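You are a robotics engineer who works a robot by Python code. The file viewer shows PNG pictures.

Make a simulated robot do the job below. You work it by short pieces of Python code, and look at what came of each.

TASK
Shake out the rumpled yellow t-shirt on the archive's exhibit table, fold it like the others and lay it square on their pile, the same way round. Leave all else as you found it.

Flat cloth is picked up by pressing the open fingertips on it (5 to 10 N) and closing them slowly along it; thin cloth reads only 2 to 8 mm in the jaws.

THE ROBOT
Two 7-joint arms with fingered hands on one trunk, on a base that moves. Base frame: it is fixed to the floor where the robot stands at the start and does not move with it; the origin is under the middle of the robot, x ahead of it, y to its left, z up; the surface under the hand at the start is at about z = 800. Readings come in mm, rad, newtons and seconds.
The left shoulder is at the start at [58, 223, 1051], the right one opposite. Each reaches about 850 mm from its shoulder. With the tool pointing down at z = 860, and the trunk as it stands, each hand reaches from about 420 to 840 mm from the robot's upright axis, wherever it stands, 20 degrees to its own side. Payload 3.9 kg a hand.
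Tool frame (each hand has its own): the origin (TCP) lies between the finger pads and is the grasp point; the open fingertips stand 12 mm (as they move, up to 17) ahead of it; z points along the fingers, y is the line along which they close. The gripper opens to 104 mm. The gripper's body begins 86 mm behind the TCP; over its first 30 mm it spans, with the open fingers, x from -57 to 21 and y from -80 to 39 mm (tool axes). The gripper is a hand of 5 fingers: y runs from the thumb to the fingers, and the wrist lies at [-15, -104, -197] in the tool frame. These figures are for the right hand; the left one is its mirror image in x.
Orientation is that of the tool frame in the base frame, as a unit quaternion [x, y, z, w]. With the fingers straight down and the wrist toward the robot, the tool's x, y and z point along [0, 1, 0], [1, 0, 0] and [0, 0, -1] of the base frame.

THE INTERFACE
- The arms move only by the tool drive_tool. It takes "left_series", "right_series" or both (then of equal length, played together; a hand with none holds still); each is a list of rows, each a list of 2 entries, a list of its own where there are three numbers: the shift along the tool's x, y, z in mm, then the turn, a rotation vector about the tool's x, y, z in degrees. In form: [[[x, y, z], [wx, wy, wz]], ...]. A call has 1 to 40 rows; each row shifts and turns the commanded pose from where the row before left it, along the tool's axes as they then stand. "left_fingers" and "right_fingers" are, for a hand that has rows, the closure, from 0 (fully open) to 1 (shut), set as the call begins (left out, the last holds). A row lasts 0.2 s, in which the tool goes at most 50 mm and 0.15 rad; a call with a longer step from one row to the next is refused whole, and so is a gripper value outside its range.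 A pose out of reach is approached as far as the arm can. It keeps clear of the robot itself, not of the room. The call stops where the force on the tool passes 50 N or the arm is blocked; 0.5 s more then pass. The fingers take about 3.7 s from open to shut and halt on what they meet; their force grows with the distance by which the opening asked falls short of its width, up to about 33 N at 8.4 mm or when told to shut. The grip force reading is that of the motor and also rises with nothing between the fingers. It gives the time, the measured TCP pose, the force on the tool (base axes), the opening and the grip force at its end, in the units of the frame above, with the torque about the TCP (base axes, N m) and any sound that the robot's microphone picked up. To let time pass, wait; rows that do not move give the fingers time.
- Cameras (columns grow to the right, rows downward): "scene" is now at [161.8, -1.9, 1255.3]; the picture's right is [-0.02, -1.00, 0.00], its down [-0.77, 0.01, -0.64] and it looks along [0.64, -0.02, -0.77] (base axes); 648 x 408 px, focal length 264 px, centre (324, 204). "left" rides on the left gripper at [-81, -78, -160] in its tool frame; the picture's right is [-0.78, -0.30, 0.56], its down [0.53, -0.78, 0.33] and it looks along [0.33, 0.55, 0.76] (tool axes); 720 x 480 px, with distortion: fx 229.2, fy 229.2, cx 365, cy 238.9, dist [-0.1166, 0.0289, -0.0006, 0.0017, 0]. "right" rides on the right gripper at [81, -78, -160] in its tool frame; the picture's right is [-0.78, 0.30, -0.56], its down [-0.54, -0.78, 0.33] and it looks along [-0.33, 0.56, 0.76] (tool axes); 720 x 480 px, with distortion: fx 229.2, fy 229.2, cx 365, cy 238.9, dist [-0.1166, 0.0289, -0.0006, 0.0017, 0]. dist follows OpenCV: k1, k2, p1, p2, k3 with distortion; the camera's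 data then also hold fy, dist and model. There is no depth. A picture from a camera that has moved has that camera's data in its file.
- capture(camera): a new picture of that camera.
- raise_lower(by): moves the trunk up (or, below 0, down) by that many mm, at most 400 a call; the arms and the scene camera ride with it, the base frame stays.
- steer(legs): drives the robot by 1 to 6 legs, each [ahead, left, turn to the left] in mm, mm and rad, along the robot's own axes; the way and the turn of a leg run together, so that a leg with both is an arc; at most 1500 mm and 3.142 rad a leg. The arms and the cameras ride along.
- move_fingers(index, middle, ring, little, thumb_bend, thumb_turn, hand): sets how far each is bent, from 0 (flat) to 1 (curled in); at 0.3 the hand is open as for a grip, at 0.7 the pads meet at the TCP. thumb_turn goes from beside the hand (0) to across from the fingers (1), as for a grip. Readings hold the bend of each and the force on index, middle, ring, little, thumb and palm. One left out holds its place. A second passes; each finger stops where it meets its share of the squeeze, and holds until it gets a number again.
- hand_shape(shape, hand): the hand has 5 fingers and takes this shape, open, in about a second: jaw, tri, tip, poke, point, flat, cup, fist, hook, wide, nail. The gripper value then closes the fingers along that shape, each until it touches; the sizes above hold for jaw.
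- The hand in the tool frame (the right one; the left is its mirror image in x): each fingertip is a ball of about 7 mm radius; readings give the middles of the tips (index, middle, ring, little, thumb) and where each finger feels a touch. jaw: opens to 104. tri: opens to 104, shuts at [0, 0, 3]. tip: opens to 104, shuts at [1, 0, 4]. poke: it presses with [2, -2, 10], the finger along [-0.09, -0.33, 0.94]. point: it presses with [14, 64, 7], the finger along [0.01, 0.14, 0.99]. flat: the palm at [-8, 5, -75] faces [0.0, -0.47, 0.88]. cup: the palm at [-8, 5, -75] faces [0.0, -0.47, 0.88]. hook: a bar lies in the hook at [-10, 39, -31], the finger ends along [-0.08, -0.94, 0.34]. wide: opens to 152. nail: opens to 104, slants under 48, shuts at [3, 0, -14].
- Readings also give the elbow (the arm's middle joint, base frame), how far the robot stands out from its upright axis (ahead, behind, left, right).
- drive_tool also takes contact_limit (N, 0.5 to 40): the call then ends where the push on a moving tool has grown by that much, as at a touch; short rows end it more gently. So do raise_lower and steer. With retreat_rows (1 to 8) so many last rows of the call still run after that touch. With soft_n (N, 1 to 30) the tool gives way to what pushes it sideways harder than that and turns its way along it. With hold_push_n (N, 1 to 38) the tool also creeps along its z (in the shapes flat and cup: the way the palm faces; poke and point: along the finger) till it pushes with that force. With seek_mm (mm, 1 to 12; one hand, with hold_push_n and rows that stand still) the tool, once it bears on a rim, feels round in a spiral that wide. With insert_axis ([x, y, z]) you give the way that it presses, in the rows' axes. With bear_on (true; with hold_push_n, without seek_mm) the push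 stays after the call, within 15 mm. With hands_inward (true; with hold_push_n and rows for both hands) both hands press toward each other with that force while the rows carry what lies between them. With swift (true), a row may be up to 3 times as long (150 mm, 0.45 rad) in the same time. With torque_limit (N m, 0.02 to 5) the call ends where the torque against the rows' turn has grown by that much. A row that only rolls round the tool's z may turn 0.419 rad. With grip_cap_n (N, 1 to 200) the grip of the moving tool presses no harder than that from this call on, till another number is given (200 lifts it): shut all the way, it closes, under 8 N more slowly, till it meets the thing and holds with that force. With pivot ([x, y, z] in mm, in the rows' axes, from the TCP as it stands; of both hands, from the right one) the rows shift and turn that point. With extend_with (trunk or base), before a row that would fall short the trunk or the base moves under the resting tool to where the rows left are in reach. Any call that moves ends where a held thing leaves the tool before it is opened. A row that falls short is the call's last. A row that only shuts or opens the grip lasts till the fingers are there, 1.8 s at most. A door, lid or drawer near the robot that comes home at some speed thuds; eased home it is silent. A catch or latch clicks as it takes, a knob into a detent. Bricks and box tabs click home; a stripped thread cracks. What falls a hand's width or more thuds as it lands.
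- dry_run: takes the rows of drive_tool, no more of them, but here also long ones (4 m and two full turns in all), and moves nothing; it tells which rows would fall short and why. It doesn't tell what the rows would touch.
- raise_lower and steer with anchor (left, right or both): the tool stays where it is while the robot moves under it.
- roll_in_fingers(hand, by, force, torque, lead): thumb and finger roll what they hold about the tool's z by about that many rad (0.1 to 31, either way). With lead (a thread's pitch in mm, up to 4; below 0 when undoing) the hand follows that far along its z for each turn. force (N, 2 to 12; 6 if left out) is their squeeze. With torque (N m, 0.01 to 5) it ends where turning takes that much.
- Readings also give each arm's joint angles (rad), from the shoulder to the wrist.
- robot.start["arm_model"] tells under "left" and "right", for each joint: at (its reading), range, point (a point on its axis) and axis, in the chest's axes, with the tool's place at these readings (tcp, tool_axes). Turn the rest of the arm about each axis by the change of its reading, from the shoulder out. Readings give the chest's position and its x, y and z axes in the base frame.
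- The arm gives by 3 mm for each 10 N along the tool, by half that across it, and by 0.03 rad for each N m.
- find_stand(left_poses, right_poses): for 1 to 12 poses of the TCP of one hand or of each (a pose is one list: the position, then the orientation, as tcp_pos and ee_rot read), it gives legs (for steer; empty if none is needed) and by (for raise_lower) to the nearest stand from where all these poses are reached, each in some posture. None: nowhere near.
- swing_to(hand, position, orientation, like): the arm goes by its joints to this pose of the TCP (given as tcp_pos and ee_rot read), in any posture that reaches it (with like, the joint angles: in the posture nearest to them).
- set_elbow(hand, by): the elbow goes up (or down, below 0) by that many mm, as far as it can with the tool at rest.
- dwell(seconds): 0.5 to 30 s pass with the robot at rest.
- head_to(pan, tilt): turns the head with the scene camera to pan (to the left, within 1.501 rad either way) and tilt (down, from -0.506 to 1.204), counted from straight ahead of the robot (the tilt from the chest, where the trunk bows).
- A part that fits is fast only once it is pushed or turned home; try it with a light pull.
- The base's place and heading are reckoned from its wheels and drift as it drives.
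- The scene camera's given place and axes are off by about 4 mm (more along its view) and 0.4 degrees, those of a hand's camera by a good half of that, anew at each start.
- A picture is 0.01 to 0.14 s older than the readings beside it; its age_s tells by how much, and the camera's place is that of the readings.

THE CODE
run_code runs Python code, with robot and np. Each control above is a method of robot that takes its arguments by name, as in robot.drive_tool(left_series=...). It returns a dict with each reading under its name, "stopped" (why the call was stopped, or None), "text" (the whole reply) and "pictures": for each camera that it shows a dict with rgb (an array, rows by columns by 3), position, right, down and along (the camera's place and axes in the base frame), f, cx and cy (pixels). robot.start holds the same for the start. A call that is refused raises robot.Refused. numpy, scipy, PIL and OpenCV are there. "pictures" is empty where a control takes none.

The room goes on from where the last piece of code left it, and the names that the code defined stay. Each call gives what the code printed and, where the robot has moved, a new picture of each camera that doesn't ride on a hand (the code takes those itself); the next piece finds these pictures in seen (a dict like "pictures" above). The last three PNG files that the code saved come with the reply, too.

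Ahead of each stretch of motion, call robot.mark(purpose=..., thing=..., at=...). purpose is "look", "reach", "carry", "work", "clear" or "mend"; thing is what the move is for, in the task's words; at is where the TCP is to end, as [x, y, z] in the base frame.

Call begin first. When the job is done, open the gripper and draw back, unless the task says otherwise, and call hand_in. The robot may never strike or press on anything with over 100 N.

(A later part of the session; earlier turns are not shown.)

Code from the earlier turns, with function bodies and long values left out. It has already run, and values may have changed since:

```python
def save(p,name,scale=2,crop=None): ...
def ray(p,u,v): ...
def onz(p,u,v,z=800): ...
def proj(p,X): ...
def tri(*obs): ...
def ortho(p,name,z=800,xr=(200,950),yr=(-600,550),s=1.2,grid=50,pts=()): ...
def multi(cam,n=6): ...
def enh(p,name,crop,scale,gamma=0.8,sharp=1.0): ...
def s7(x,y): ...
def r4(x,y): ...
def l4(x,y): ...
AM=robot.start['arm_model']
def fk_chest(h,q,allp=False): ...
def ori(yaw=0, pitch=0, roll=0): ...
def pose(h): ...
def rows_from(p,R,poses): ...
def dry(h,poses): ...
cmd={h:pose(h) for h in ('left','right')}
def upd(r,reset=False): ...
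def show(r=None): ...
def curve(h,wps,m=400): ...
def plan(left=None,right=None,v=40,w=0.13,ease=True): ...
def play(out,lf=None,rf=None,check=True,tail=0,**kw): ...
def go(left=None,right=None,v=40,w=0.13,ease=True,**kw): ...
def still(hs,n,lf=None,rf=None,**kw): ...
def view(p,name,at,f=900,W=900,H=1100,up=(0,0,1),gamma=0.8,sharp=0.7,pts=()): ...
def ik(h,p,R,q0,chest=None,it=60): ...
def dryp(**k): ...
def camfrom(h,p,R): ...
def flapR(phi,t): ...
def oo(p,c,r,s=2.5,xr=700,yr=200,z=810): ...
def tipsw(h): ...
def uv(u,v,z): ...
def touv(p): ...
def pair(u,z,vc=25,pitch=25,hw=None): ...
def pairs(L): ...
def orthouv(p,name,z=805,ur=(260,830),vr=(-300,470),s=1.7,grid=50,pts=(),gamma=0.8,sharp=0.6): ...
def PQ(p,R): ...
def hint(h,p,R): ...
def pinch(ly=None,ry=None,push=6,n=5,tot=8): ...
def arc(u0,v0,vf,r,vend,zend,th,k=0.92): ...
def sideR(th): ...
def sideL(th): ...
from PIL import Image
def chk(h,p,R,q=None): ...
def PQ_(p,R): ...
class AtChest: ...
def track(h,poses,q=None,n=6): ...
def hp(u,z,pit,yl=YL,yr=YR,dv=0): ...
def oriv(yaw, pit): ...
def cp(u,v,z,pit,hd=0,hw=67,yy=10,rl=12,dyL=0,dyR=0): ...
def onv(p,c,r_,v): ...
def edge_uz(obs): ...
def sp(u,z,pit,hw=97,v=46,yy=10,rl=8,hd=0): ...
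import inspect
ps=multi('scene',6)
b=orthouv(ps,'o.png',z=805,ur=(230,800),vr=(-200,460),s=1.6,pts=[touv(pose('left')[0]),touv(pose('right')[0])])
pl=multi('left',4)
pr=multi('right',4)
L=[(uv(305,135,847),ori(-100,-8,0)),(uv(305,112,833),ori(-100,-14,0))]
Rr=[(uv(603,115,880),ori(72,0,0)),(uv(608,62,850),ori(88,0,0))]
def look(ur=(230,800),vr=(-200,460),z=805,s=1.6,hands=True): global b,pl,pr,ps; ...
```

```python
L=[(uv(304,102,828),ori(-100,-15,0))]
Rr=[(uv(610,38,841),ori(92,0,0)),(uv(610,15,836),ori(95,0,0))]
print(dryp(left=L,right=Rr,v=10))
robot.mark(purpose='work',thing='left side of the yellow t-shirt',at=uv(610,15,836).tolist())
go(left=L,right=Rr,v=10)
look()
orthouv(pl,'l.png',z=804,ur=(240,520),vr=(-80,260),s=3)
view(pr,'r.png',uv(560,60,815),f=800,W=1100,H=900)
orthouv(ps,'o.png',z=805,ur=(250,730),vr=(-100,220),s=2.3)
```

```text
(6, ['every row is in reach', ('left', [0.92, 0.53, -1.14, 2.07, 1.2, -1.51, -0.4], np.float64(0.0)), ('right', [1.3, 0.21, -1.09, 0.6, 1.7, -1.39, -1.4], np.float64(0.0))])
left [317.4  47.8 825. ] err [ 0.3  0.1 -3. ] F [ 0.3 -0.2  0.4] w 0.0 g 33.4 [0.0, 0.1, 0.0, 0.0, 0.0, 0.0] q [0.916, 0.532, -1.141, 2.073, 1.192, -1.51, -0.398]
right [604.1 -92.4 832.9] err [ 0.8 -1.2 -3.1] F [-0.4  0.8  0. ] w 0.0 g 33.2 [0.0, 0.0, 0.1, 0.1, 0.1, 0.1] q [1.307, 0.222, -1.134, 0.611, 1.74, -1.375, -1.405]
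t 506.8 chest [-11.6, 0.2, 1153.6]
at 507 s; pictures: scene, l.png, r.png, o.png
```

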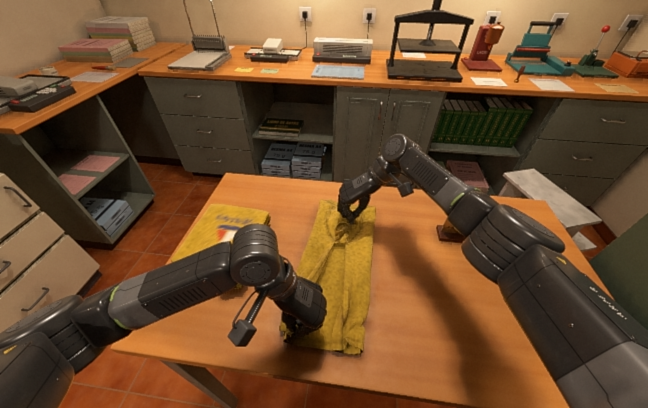

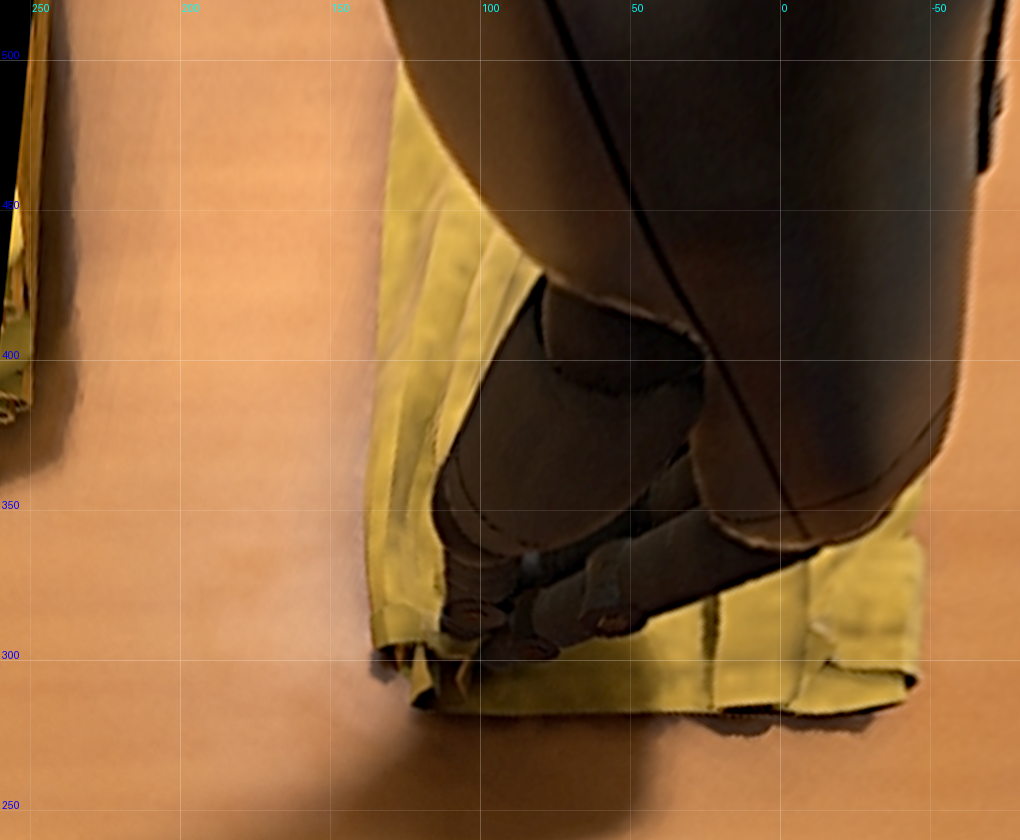

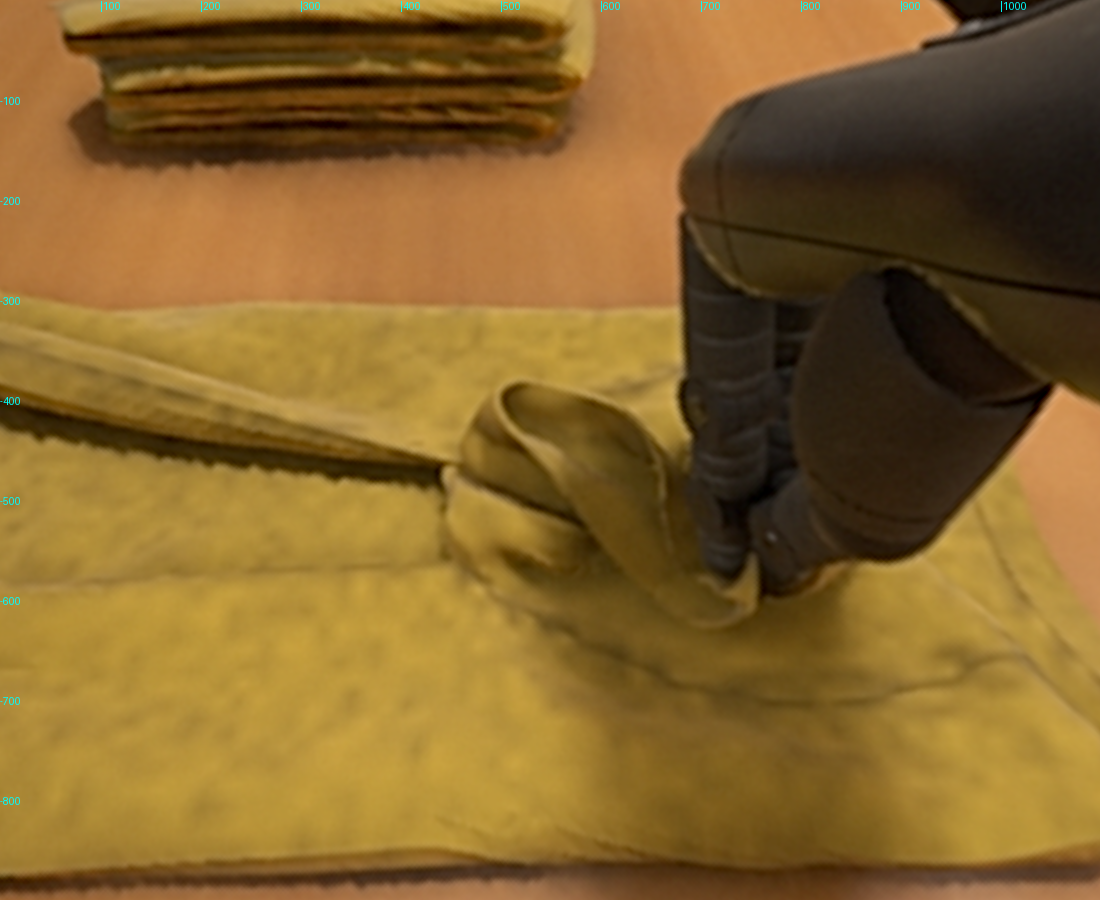

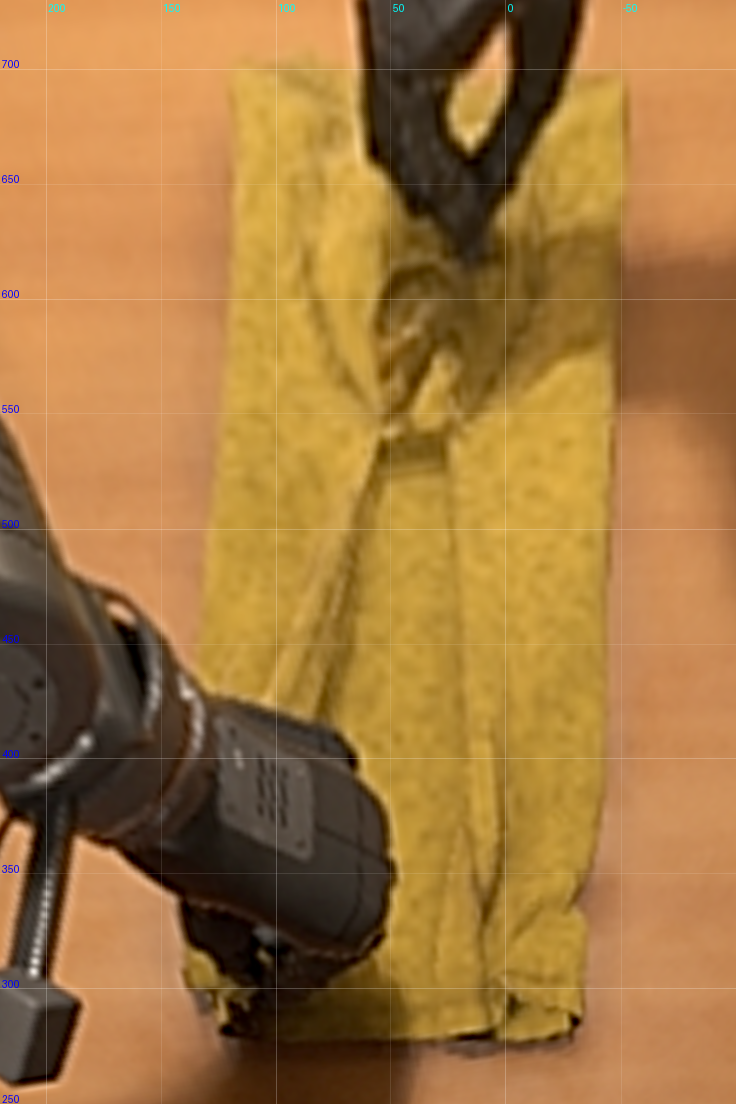

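```python
robot.mark(purpose='clear',thing='left side of the yellow t-shirt',at=uv(610,10,875).tolist())
L=[(uv(303,99,831),ori(-100,-15,0))]
Rr=[(uv(608,13,836),ori(95,0,0))]
o=plan(left=L,right=Rr,v=1.0,ease=False)
print(len(o['left']))
r=play(o,lf=0.76,rf=0.76,tail=1); show(r)
L=[(uv(305,96,850),ori(-99,-14,0)),(uv(320,98,885),ori(-92,-10,0))]
Rr=[(uv(608,10,855),ori(94,0,0)),(uv(612,0,890),ori(85,0,0))]
go(left=L,right=Rr,v=16)
look()
orthouv(ps,'o.png',z=805,ur=(250,730),vr=(-100,220),s=2.3)
view(pr,'r.png',uv(560,60,815),f=800,W=1100,H=900)
orthouv(pl,'l.png',z=804,ur=(240,520),vr=(-80,260),s=3)
```

```text
5
left [315.9  44.6 828.5] err [ 0.3 -0.3 -2.5] F [-0.3 -0.2 -0.1] w 23.2 g 0.0 [0.0, 0.0, 0.1, 0.0, 0.0, 0.0] q [0.922, 0.522, -1.141, 2.077, 1.194, -1.517, -0.384]
right [601.7 -94.7 832.9] err [ 0.7 -1.9 -3.1] F [-0.1  0.5 -0.1] w 27.4 g 0.0 [0.0, 0.0, 0.0, 0.1, 0.0, 0.0] q [1.299, 0.239, -1.134, 0.642, 1.738, -1.374, -1.391]
t 508.9 chest [-11.6, -0.0, 1153.6]
left [332.7  40.5 882. ] err [ 0.5 -0.4 -3. ] F [ 0.1 -0.1  0.2] w 25.6 g 0.0 [0.0, 0.0, 0.0, 0.0, 0.1, 0.0] q [0.972, 0.539, -1.021, 2.11, 1.276, -1.524, -0.253]
right [ 602.8 -108.4  886.8] err [ 0.1 -2.1 -3.2] F [-0.1  0.5 -0.1] w 27.4 g 0.0 [0.1, 0.1, 0.0, 0.0, 0.0, 0.0] q [1.326, 0.374, -1.108, 0.897, 1.698, -1.337, -1.082]
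t 510.5 chest [-11.6, -0.1, 1153.5]
at 510 s; pictures: scene, o.png, r.png, l.png
```

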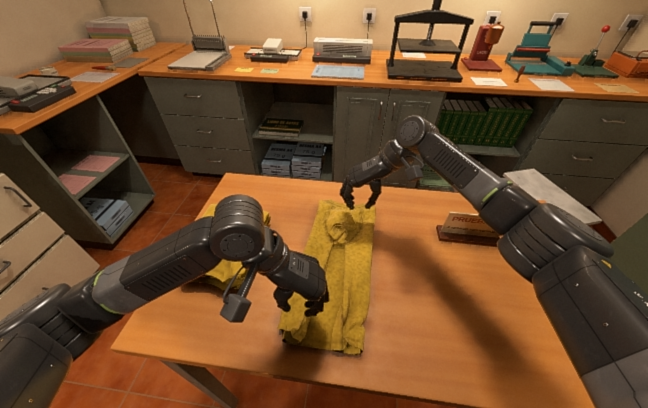

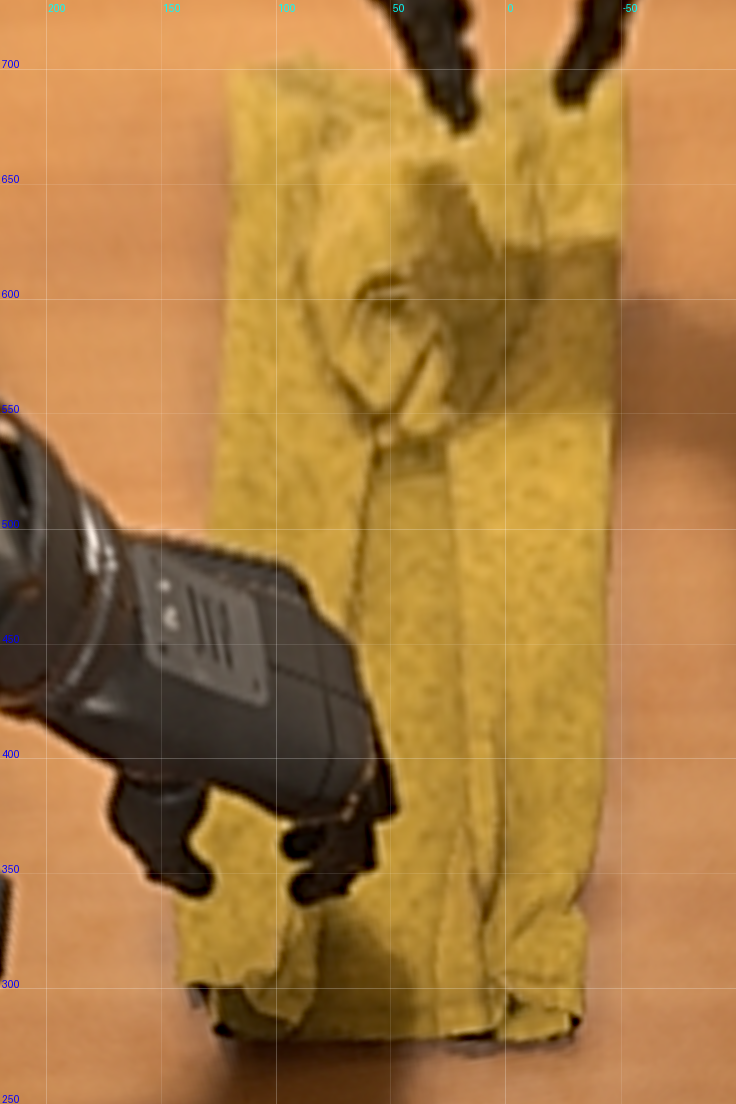

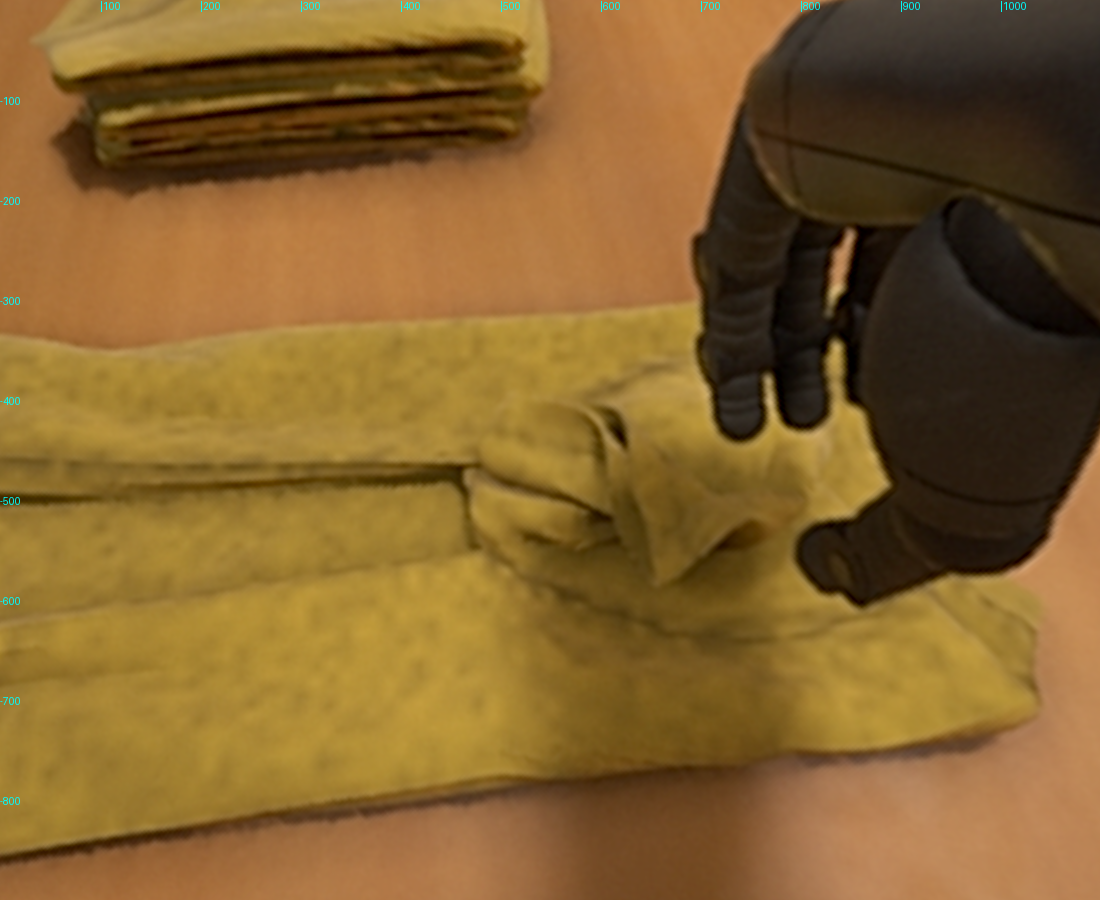

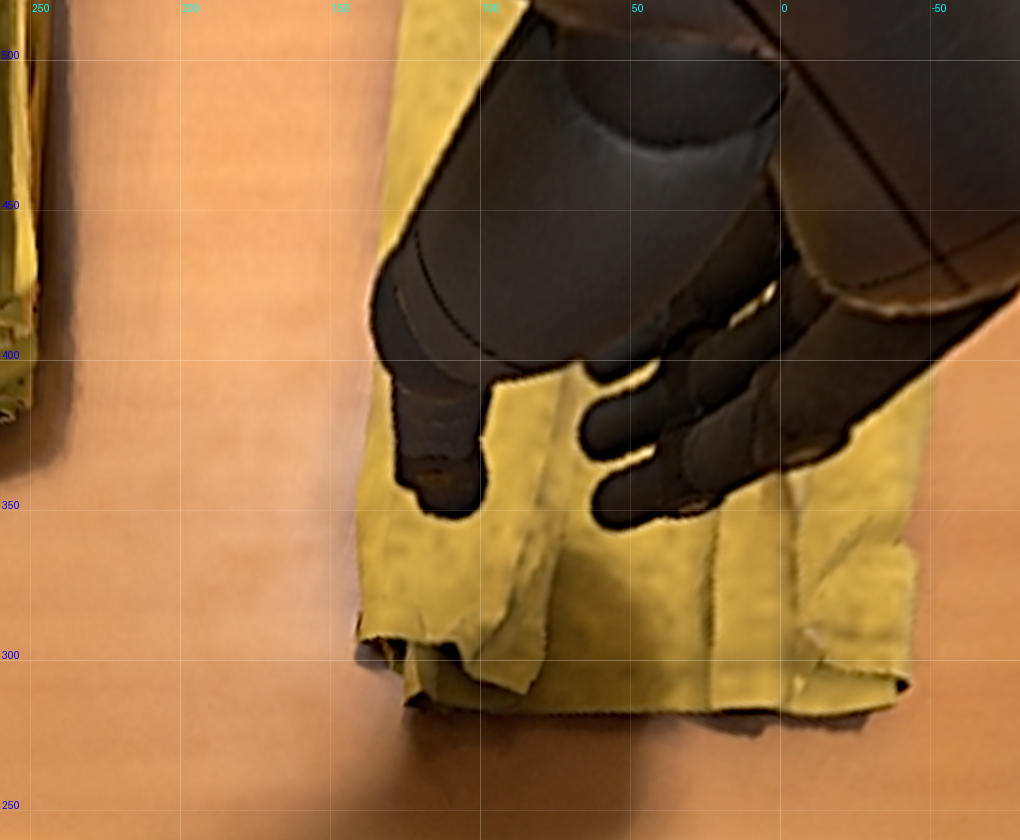

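```python
SL=(uv(692,103,850),ori(-17,-3,-12)); SR=(uv(690,-35,850),ori(-1,-3,12))
L=[(uv(480,125,905),ori(-55,-3,-6)),(uv(640,112,890),ori(-25,-3,-11)),SL]
Rr=[(uv(640,-30,900),ori(45,0,6)),(uv(678,-40,885),ori(10,-3,11)),SR]
print(dryp(left=L,right=Rr,v=35))
L2=L+[(uv(692,103,812),SL[1])]; R2=Rr+[(uv(690,-35,812),SR[1])]
print(dryp(left=L2,right=R2,v=35))
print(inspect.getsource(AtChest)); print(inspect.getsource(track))
```

```text
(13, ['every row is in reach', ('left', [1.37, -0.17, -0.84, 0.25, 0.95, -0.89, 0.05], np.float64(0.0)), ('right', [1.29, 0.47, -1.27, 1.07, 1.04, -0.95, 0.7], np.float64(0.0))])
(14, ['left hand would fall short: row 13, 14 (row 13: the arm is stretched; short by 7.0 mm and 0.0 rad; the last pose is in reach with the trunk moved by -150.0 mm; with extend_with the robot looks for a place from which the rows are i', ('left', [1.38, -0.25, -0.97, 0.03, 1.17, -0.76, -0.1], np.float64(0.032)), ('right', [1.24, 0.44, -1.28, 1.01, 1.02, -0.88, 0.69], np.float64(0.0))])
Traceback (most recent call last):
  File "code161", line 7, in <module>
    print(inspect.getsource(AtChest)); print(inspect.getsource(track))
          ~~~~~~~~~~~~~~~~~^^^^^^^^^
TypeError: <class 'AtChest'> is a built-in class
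at 510 s; pictures: scene
```

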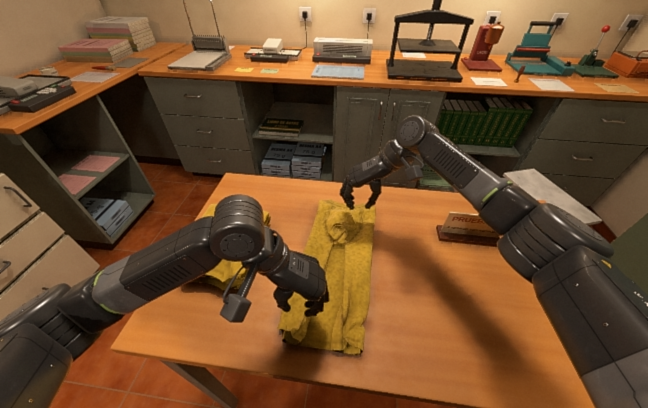

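```python
orthouv(pl,'l.png',z=0,ur=(-1200,500),vr=(-900,900),s=0.55,grid=100)
Image.fromarray(np.vstack([pl['rgb'],pr['rgb']])).resize((1080,1440),Image.BICUBIC).save('h.png')
print(AM['left']['range'],AM['right']['range'])
```

```text
[[-1.15192, 2.96706], [-0.40143, 2.56563], [-2.56563, 2.56563], [0.03491, 2.51327], [-2.86234, 2.86234], [-2.00713, 2.00713], [-3.00197, 3.00197]] [[-1.15192, 2.96706], [-0.40143, 2.56563], [-2.56563, 2.56563], [0.03491, 2.51327], [-2.86234, 2.86234], [-2.00713, 2.00713], [-3.00197, 3.00197]]
at 510 s; pictures: l.png, h.png
```

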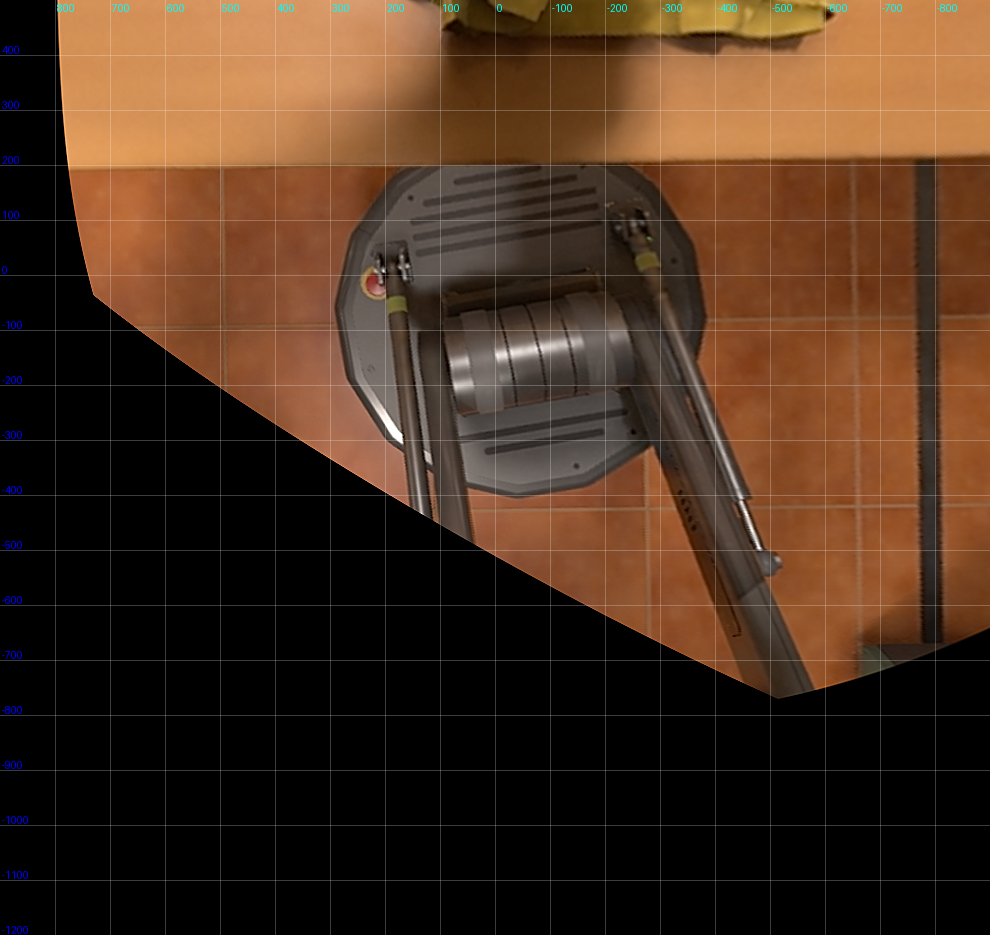

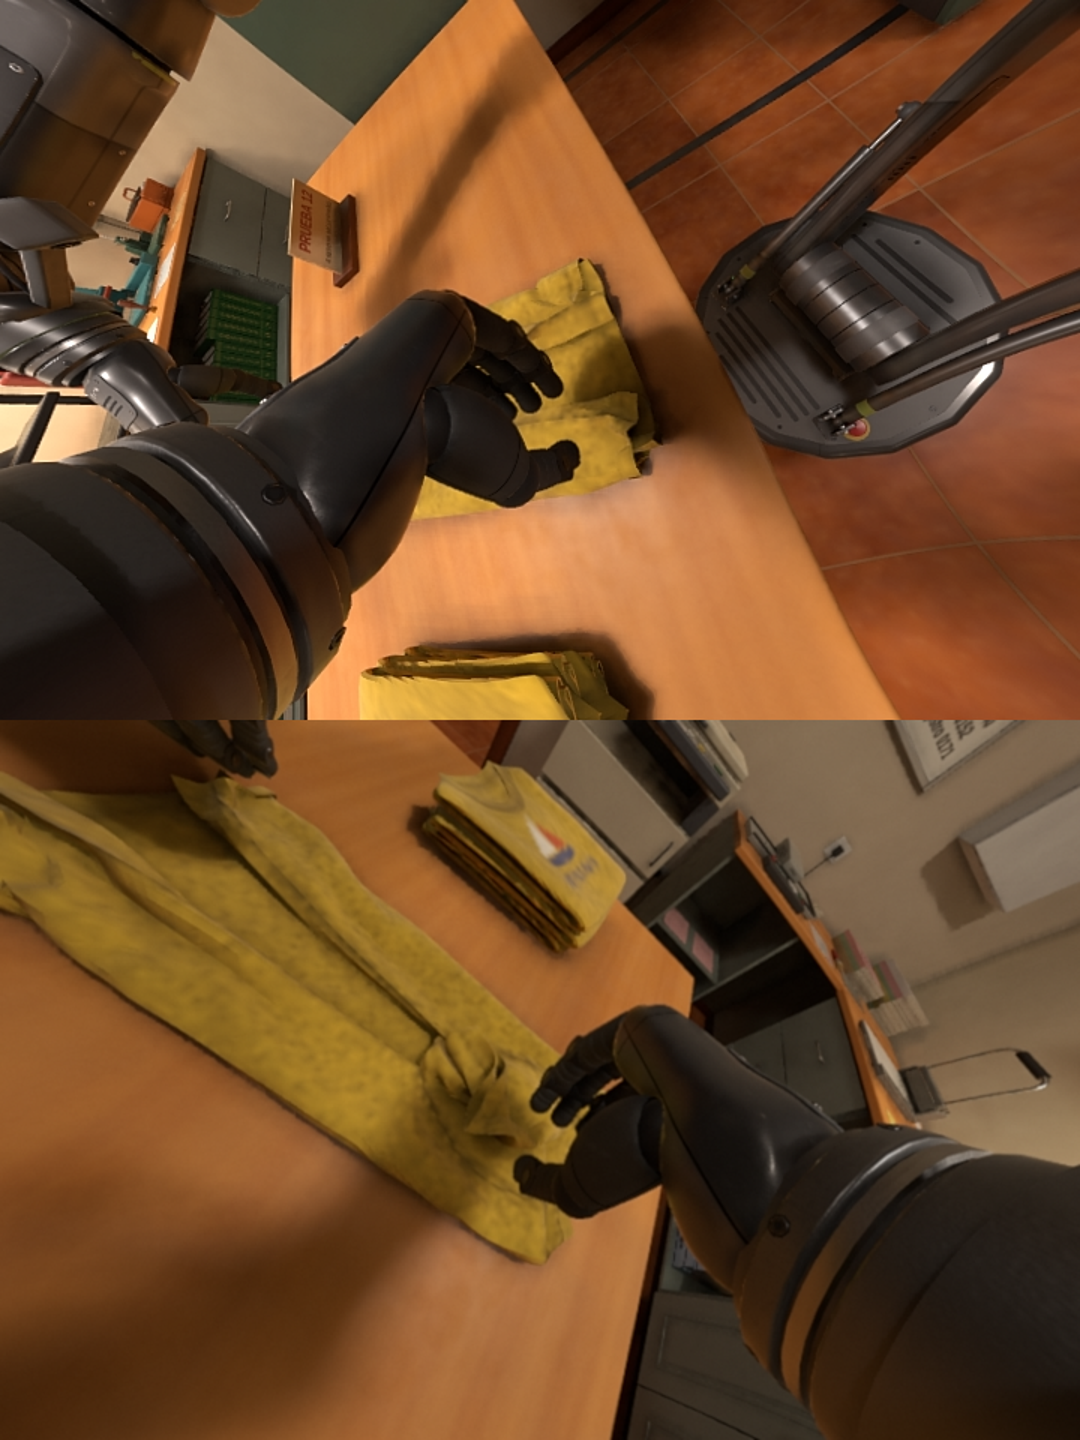

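```python
np.set_printoptions(precision=2,suppress=True)
def both(seq,q=None):
    res={}
    for i,h in enumerate(('left','right')):
        res[h]=track(h,[s[i] for s in seq],None if q is None else q[i])
    return res
for cz in (1100,1060,1020):
    print('chest',cz)
    with AtChest(cz):
        seq=[(cmd['left'],cmd['right']),(L[0],Rr[0]),(L[1],Rr[1]),(SL,SR),(L2[-1],R2[-1]),cp(660,34,890,0,hw=69,yy=8),cp(580,38,970,5,hw=69,yy=8),cp(500,40,990,10,hw=69,yy=8)]
        r=both(seq)
        for h in r: print(h,r[h][4],r[h][-1])
    q=[np.array(r['left'][-1][0]),np.array(r['right'][-1][0])]
    for D in (150,200,250):
        with AtChest(cz,dx=-D):
            seq=[cp(500,40,990,10,hw=69,yy=8),cp(400,43,940,20,hw=69,yy=8),cp(310,45,835,25,hw=69,yy=8),cp(215,45,803,45),cp(215,45,803,60),cp(330,45,1000,20)]
            r2=both(seq,q)
            for h in r2: print('  D',D,h,r2[h][0],r2[h][2],r2[h][3],r2[h][4])
```

```text
chest 1100
left ([1.34, -0.04, -0.89, 0.62, 0.87, -1.03, 0.25], 0.0) ([1.24, 0.41, -0.81, 1.99, 0.78, -1.59, 0.88], 0.0)
right ([1.35, 0.52, -1.25, 1.19, 1.02, -1.01, 0.77], 0.0) ([1.54, 0.8, -1.16, 2.2, 0.9, -1.53, 1.36], 0.0)
  D 150 left ([1.38, 0.25, -0.82, 1.33, 0.82, -1.3, 0.53], 0.0) ([0.67, 0.67, -0.9, 2.22, 0.18, -1.08, 0.94], 0.0) ([0.06, 0.77, -0.84, 2.36, -0.72, -0.69, 1.21], 0.0) ([-0.18, 0.6, -0.64, 2.22, -1.51, -0.4, 1.71], 0.0)
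  D 150 right ([1.57, 0.6, -1.2, 1.6, 0.89, -1.28, 1.03], 0.0) ([1.13, 0.71, -1.52, 2.33, -0.03, -1.51, 1.61], 0.0) ([0.89, 0.58, -1.9, 2.36, -0.85, -1.79, 1.62], 0.0) ([0.86, 0.54, -2.02, 2.21, -1.16, -1.83, 1.63], 0.0)
  D 200 left ([1.47, 0.16, -0.82, 1.02, 0.85, -1.19, 0.38], 0.0) ([0.74, 0.61, -0.87, 2.05, 0.27, -1.01, 0.85], 0.0) ([0.15, 0.69, -0.76, 2.26, -0.52, -0.62, 1.07], 0.0) ([-0.16, 0.38, -0.44, 2.12, -1.12, -0.13, 1.29], 0.0)
  D 200 right ([1.59, 0.5, -1.2, 1.35, 0.92, -1.19, 0.91], 0.0) ([1.15, 0.69, -1.45, 2.18, 0.04, -1.38, 1.56], 0.0) ([0.91, 0.62, -1.76, 2.28, -0.74, -1.62, 1.63], 0.0) ([0.87, 0.59, -1.87, 2.14, -1.08, -1.66, 1.67], 0.0)
  D 250 left ([1.61, -0.01, -0.79, 0.53, 0.93, -1.03, 0.12], 0.0) ([0.81, 0.55, -0.86, 1.87, 0.35, -0.93, 0.76], 0.0) ([0.26, 0.62, -0.71, 2.12, -0.35, -0.56, 0.95], 0.0) ([-0.0, 0.36, -0.44, 2.01, -0.78, -0.12, 1.01], 0.0)
  D 250 right ([1.62, 0.37, -1.2, 1.05, 0.96, -1.09, 0.74], 0.0) ([1.18, 0.65, -1.41, 2.01, 0.1, -1.25, 1.5], 0.0) ([0.93, 0.63, -1.65, 2.17, -0.65, -1.48, 1.63], 0.0) ([0.88, 0.59, -1.74, 2.05, -1.0, -1.52, 1.71], 0.0)
chest 1060
left ([1.4, 0.03, -0.89, 0.82, 0.86, -1.15, 0.36], 0.0) ([1.38, 0.39, -0.77, 2.0, 0.85, -1.69, 0.92], 0.0)
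right ([1.45, 0.57, -1.23, 1.31, 1.03, -1.11, 0.81], 0.0) ([1.68, 0.78, -1.11, 2.21, 1.01, -1.61, 1.36], 0.0)
  D 150 left ([1.5, 0.25, -0.8, 1.37, 0.85, -1.39, 0.56], 0.0) ([0.8, 0.68, -0.89, 2.33, 0.26, -1.21, 0.96], 0.0) ([0.22, 0.84, -0.93, 2.51, -0.64, -0.85, 1.18], 0.0) ([0.01, 0.77, -0.83, 2.37, -1.27, -0.62, 1.54], 0.0)
  D 150 right ([1.68, 0.6, -1.16, 1.63, 0.95, -1.36, 1.03], 0.0) ([1.29, 0.71, -1.5, 2.43, 0.09, -1.62, 1.61], 0.0) ([1.07, 0.52, -1.98, 2.49, -0.78, -1.97, 1.58], 0.0) ([1.06, 0.48, -2.14, 2.35, -1.11, -2.01, 1.56], 0.0)
  D 200 left ([1.57, 0.17, -0.8, 1.07, 0.87, -1.28, 0.41], 0.0) ([0.86, 0.63, -0.86, 2.16, 0.34, -1.13, 0.87], 0.0) ([0.3, 0.77, -0.83, 2.4, -0.45, -0.78, 1.08], 0.0) ([0.02, 0.62, -0.64, 2.28, -1.03, -0.43, 1.34], 0.0)
  D 200 right ([1.7, 0.5, -1.17, 1.39, 0.96, -1.27, 0.9], 0.0) ([1.29, 0.7, -1.44, 2.28, 0.15, -1.48, 1.55], 0.0) ([1.07, 0.6, -1.81, 2.41, -0.66, -1.77, 1.58], 0.0) ([1.04, 0.57, -1.95, 2.29, -1.01, -1.8, 1.6], 0.0)
  D 250 left ([1.69, 0.03, -0.78, 0.64, 0.91, -1.14, 0.2], 0.0) ([0.92, 0.57, -0.84, 1.97, 0.4, -1.05, 0.78], 0.0) ([0.39, 0.7, -0.76, 2.26, -0.29, -0.71, 0.97], 0.0) ([0.12, 0.52, -0.56, 2.16, -0.77, -0.33, 1.11], 0.0)
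  D 250 right ([1.73, 0.38, -1.17, 1.1, 0.98, -1.18, 0.75], 0.0) ([1.31, 0.67, -1.39, 2.11, 0.2, -1.35, 1.49], 0.0) ([1.08, 0.63, -1.68, 2.31, -0.56, -1.6, 1.59], 0.0) ([1.04, 0.6, -1.8, 2.2, -0.93, -1.62, 1.63], 0.0)
chest 1020
left ([1.48, 0.08, -0.89, 0.97, 0.87, -1.26, 0.44], 0.0) ([1.54, 0.36, -0.73, 2.0, 0.93, -1.79, 0.95], 0.0)
right ([1.56, 0.61, -1.2, 1.41, 1.06, -1.2, 0.85], 0.0) ([1.84, 0.77, -1.06, 2.21, 1.13, -1.69, 1.37], 0.0)
  D 150 left ([1.62, 0.25, -0.77, 1.39, 0.88, -1.48, 0.59], 0.0) ([0.96, 0.67, -0.86, 2.42, 0.35, -1.36, 0.98], 0.0) ([0.4, 0.9, -1.02, 2.51, -0.57, -1.02, 1.16], 0.28) ([0.22, 0.88, -1.01, 2.51, -1.14, -0.81, 1.43], 0.03)
  D 150 right ([1.82, 0.6, -1.13, 1.65, 1.01, -1.44, 1.03], 0.0) ([1.47, 0.69, -1.47, 2.51, 0.24, -1.74, 1.64], 0.01) ([1.03, 0.49, -1.83, 2.51, -0.84, -2.01, 1.34], 0.15) ([1.03, 0.49, -2.03, 2.49, -1.18, -1.98, 1.35], 0.0)
  D 200 left ([1.69, 0.17, -0.78, 1.12, 0.88, -1.37, 0.44], 0.0) ([1.0, 0.64, -0.83, 2.25, 0.41, -1.26, 0.9], 0.0) ([0.47, 0.81, -0.88, 2.51, -0.37, -0.94, 1.06], 0.04) ([0.21, 0.76, -0.79, 2.43, -0.92, -0.64, 1.29], 0.0)
  D 200 right ([1.83, 0.51, -1.14, 1.42, 1.0, -1.36, 0.91], 0.0) ([1.46, 0.7, -1.41, 2.37, 0.27, -1.58, 1.56], 0.0) ([1.28, 0.53, -1.87, 2.51, -0.56, -1.95, 1.57], 0.04) ([1.27, 0.49, -2.07, 2.43, -0.93, -1.99, 1.55], 0.0)
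  D 250 left ([1.79, 0.05, -0.77, 0.73, 0.91, -1.23, 0.25], 0.0) ([1.05, 0.59, -0.82, 2.07, 0.47, -1.17, 0.81], 0.0) ([0.54, 0.75, -0.8, 2.4, -0.21, -0.86, 0.98], 0.0) ([0.28, 0.65, -0.67, 2.31, -0.7, -0.53, 1.14], 0.0)
  D 250 right ([1.85, 0.4, -1.15, 1.15, 1.01, -1.27, 0.76], 0.0) ([1.47, 0.69, -1.37, 2.2, 0.3, -1.44, 1.49], 0.0) ([1.27, 0.61, -1.71, 2.43, -0.46, -1.74, 1.56], 0.0) ([1.23, 0.58, -1.88, 2.34, -0.85, -1.76, 1.57], 0.0)
at 510 s; pictures: none, as the robot has not moved
```

```python
SL=(uv(690,103,905),ori(-17,-3,-12)); SR=(uv(688,-35,905),ori(-1,-3,12))
L=[(uv(480,125,920),ori(-55,-3,-6)),(uv(630,114,920),ori(-27,-3,-11)),SL]
Rr=[(uv(640,-30,912),ori(45,0,6)),(uv(675,-40,914),ori(10,-3,11)),SR]
print(dryp(left=L,right=Rr,v=35))
robot.mark(purpose='reach',thing='shoulder corners of the yellow t-shirt',at=uv(690,103,812).tolist())
go(left=L,right=Rr,v=35,lf=0.635,rf=0.635)
r=robot.raise_lower(by=-55); upd(r,True); show(r)
look()
orthouv(ps,'o.png',z=805,ur=(250,780),vr=(-100,220),s=2.1)
orthouv(pl,'l.png',z=805,ur=(560,780),vr=(-100,200),s=3.3,pts=[touv(t) for t in tipsw('left')]+[touv(t) for t in tipsw('right')])
orthouv(pr,'r.png',z=805,ur=(560,780),vr=(-100,200),s=3.3,pts=[touv(t) for t in tipsw('left')]+[touv(t) for t in tipsw('right')])
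for h in ('left','right'): print(h,touv(pose(h)[0]),[touv(t).round(0).tolist() for t in tipsw(h)])
```

```text
(12, ['every row is in reach', ('left', [1.39, -0.08, -0.87, 0.48, 0.92, -1.04, 0.19], np.float64(0.0)), ('right', [1.37, 0.49, -1.25, 1.13, 1.08, -1.06, 0.72], np.float64(0.0))])
left [698.2 -17.5 902.6] err [ 0.8   0.88 -2.4 ] F [-0.3 -0.1  0.2] w 37.4 g 0.1 [0.0, 0.0, 0.0, 0.1, 0.0, 0.0] q [1.389, -0.059, -0.941, 0.524, 0.97, -1.042, 0.223]
right [ 672.3 -155.3  900.9] err [ 0.83 -1.36 -4.1 ] F [-0.2  0.3  0.1] w 38.2 g 0.1 [0.0, 0.0, 0.1, 0.1, 0.1, 0.0] q [1.368, 0.501, -1.257, 1.145, 1.077, -1.051, 0.724]
t 514.2 chest [-10.4, -1.0, 1153.6]
left [697.2 -17.  848.5] err [0. 0. 0.] F [-0.4 -0.2 -0.5] w 37.4 g 0.0 [0.1, 0.0, 0.1, 0.0, 0.0, 0.0] q [1.288, -0.091, -0.538, 0.75, 0.564, -1.227, 0.208]
right [ 671.3 -155.4  847.7] err [0. 0. 0.] F [0.3 0.5 0. ] w 38.2 g 0.0 [0.1, 0.1, 0.1, 0.1, 0.1, 0.0] q [1.159, 0.403, -0.726, 1.262, 0.742, -1.314, 0.588]
t 515.5 chest [6.6, -1.0, 1096.3]
left [689.56 104.33 848.5 ] [[714.0, 95.0, 844.0], [717.0, 111.0, 841.0], [719.0, 127.0, 842.0], [724.0, 144.0, 850.0], [664.0, 107.0, 847.0]]
right [688.09 -36.47 847.7 ] [[712.0, -25.0, 843.0], [715.0, -42.0, 840.0], [717.0, -59.0, 840.0], [724.0, -76.0, 848.0], [662.0, -41.0, 846.0]]
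at 516 s; pictures: scene, o.png, l.png, r.png
```

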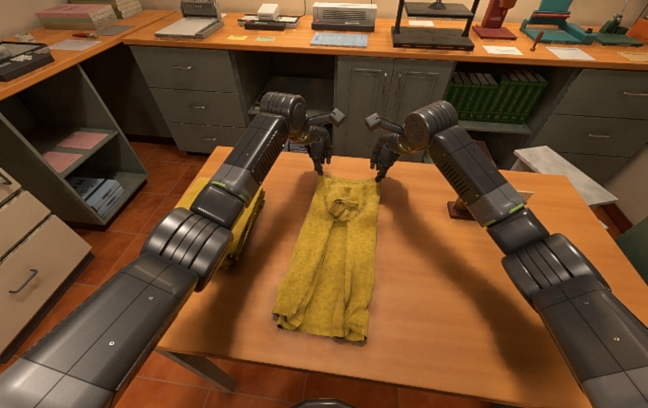

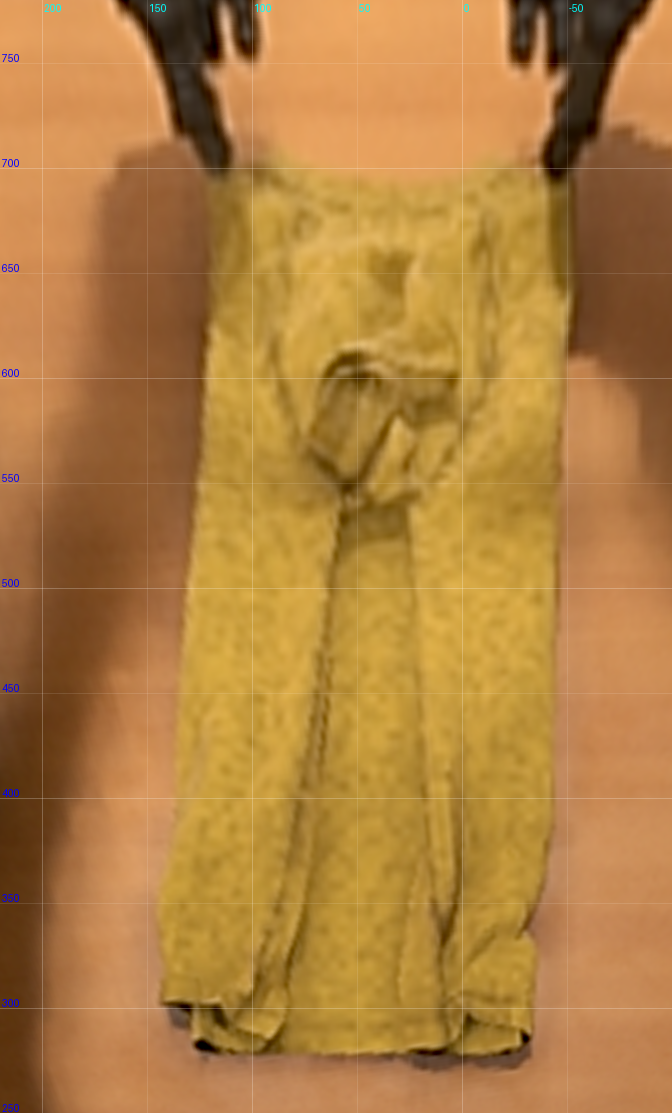

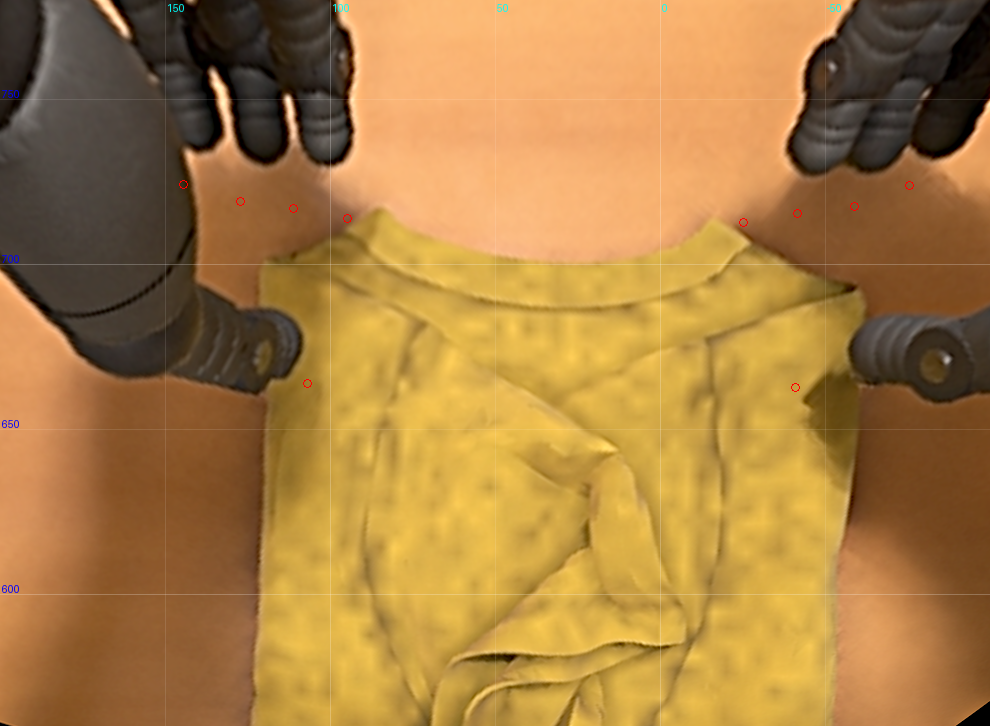

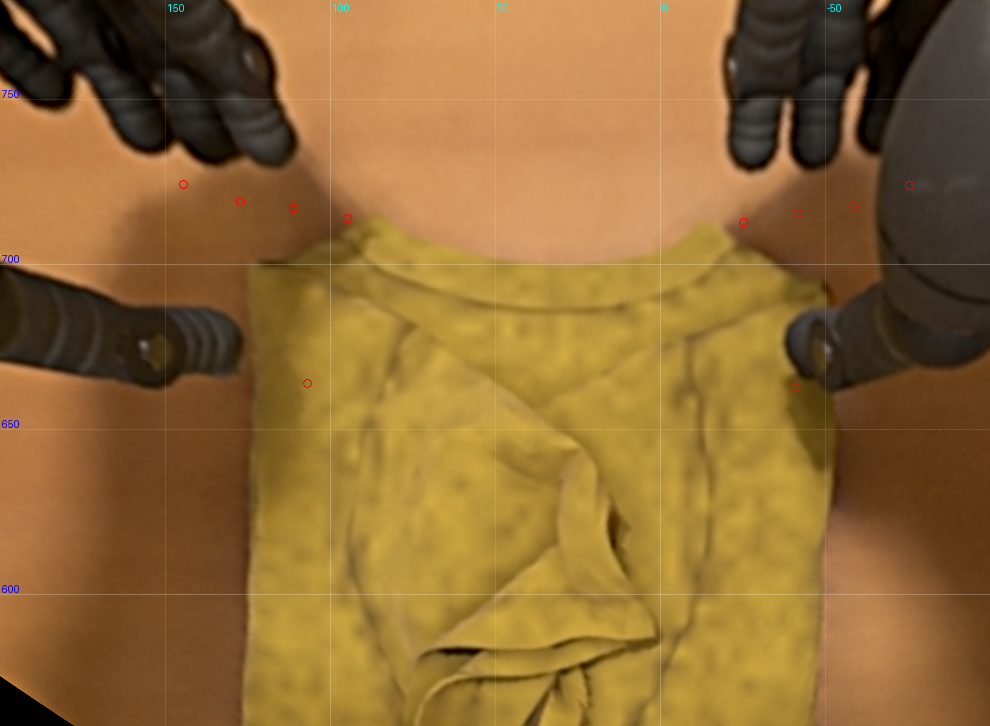

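```python
RL=ori(-17,-3,-12); RR_=ori(-1,-3,12)
go(left=[(uv(696,102,826),RL)],right=[(uv(691,-34,826),RR_)],v=10)
go(left=[(uv(696,102,807),RL)],right=[(uv(691,-34,807),RR_)],v=3,ease=False,contact_limit=4)
still(['left','right'],3,hold_push_n=6)
for h in ('left','right'): print(h,touv(pose(h)[0]),[touv(t).round(0).tolist() for t in tipsw(h)])
pinch(-12,-12)
look(hands=True)
view(pl,'l.png',uv(690,35,815),f=700,W=1100,H=700)
view(pr,'r.png',uv(690,35,815),f=700,W=1100,H=700)
```

```text
left [703.2 -20.9 824.7] err [ 0.06 -0.49 -1.3 ] F [-0.4 -0.4  0.5] w 37.4 g 0.1 [0.0, 0.0, 0.1, 0.1, 0.0, 0.0] q [1.311, -0.087, -0.644, 0.642, 0.667, -1.119, 0.204]
right [ 674.8 -153.9  824.9] err [ 0.2  -0.43 -1.1 ] F [-0.2  0.4  0. ] w 38.2 g 0.0 [0.0, 0.1, 0.0, 0.1, 0.0, 0.0] q [1.136, 0.387, -0.742, 1.223, 0.717, -1.267, 0.588]
t 516.6 chest [6.5, -1.0, 1096.9]
STOPPED stopped in row 6 (right hand): the force on the tool changed by as much as was asked; the commanded pose now lies on the row's line, as far along as the tool got
left [703.5 -20.5 814.9] err [0. 0. 0.] F [-0.5  0.2  1.8] w 38.1 g 0.1 [0.1, 1.5, 0.0, 0.0, 0.0, 0.0] q [1.33, -0.058, -0.78, 0.63, 0.782, -1.068, 0.236]
right [ 675.7 -153.6  815.7] err [0. 0. 0.] F [-0.1  0.   1.8] w 38.4 g 0.1 [0.0, 0.2, 1.3, 0.0, 0.1, 0.0] q [1.126, 0.384, -0.745, 1.213, 0.71, -1.25, 0.586]
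t 518.4 chest [6.5, -1.0, 1095.9]
left [703.2 -20.6 814.6] err [0. 0. 0.] F [0.6 1.  5.1] w 38.5 g 0.0 [0.0, 5.0, 0.0, 0.0, 0.0, 0.0] q [1.326, -0.058, -0.78, 0.63, 0.778, -1.061, 0.237]
right [ 674.9 -152.8  815.5] err [0. 0. 0.] F [-0.1  0.2  6.3] w 39.3 g 0.0 [0.0, 2.5, 3.3, 0.0, 0.0, 0.1] q [1.122, 0.384, -0.745, 1.216, 0.705, -1.244, 0.588]
t 519.6 chest [5.3, -0.7, 1096.1]
left [696.09 101.82 814.6 ] [[720.0, 92.0, 811.0], [723.0, 108.0, 807.0], [726.0, 125.0, 808.0], [731.0, 142.0, 817.0], [670.0, 104.0, 813.0]]
right [691.18 -33.28 815.5 ] [[716.0, -22.0, 811.0], [719.0, -39.0, 808.0], [722.0, -56.0, 808.0], [726.0, -73.0, 817.0], [664.0, -37.0, 814.0]]
left [691.7 -18.4 814.4] err [0. 0. 0.] F [ 2.3 -0.5  7.2] w 0.0 g 11.2 [0.0, 5.1, 0.0, 0.0, 0.0, 0.0] q [1.283, -0.014, -0.787, 0.757, 0.761, -1.107, 0.288]
right [ 663.6 -152.5  815.2] err [0. 0. 0.] F [1.6 0.4 8.1] w 0.0 g 0.0 [0.0, 5.4, 0.0, 0.0, 0.1, 0.0] q [1.096, 0.407, -0.74, 1.279, 0.702, -1.264, 0.613]
t 521.7 chest [5.2, -0.7, 1096.1]
left [684.39 101.99 814.4 ]
right [680.   -34.95 815.2 ]
at 527 s; pictures: scene, h.png, l.png, r.png
```

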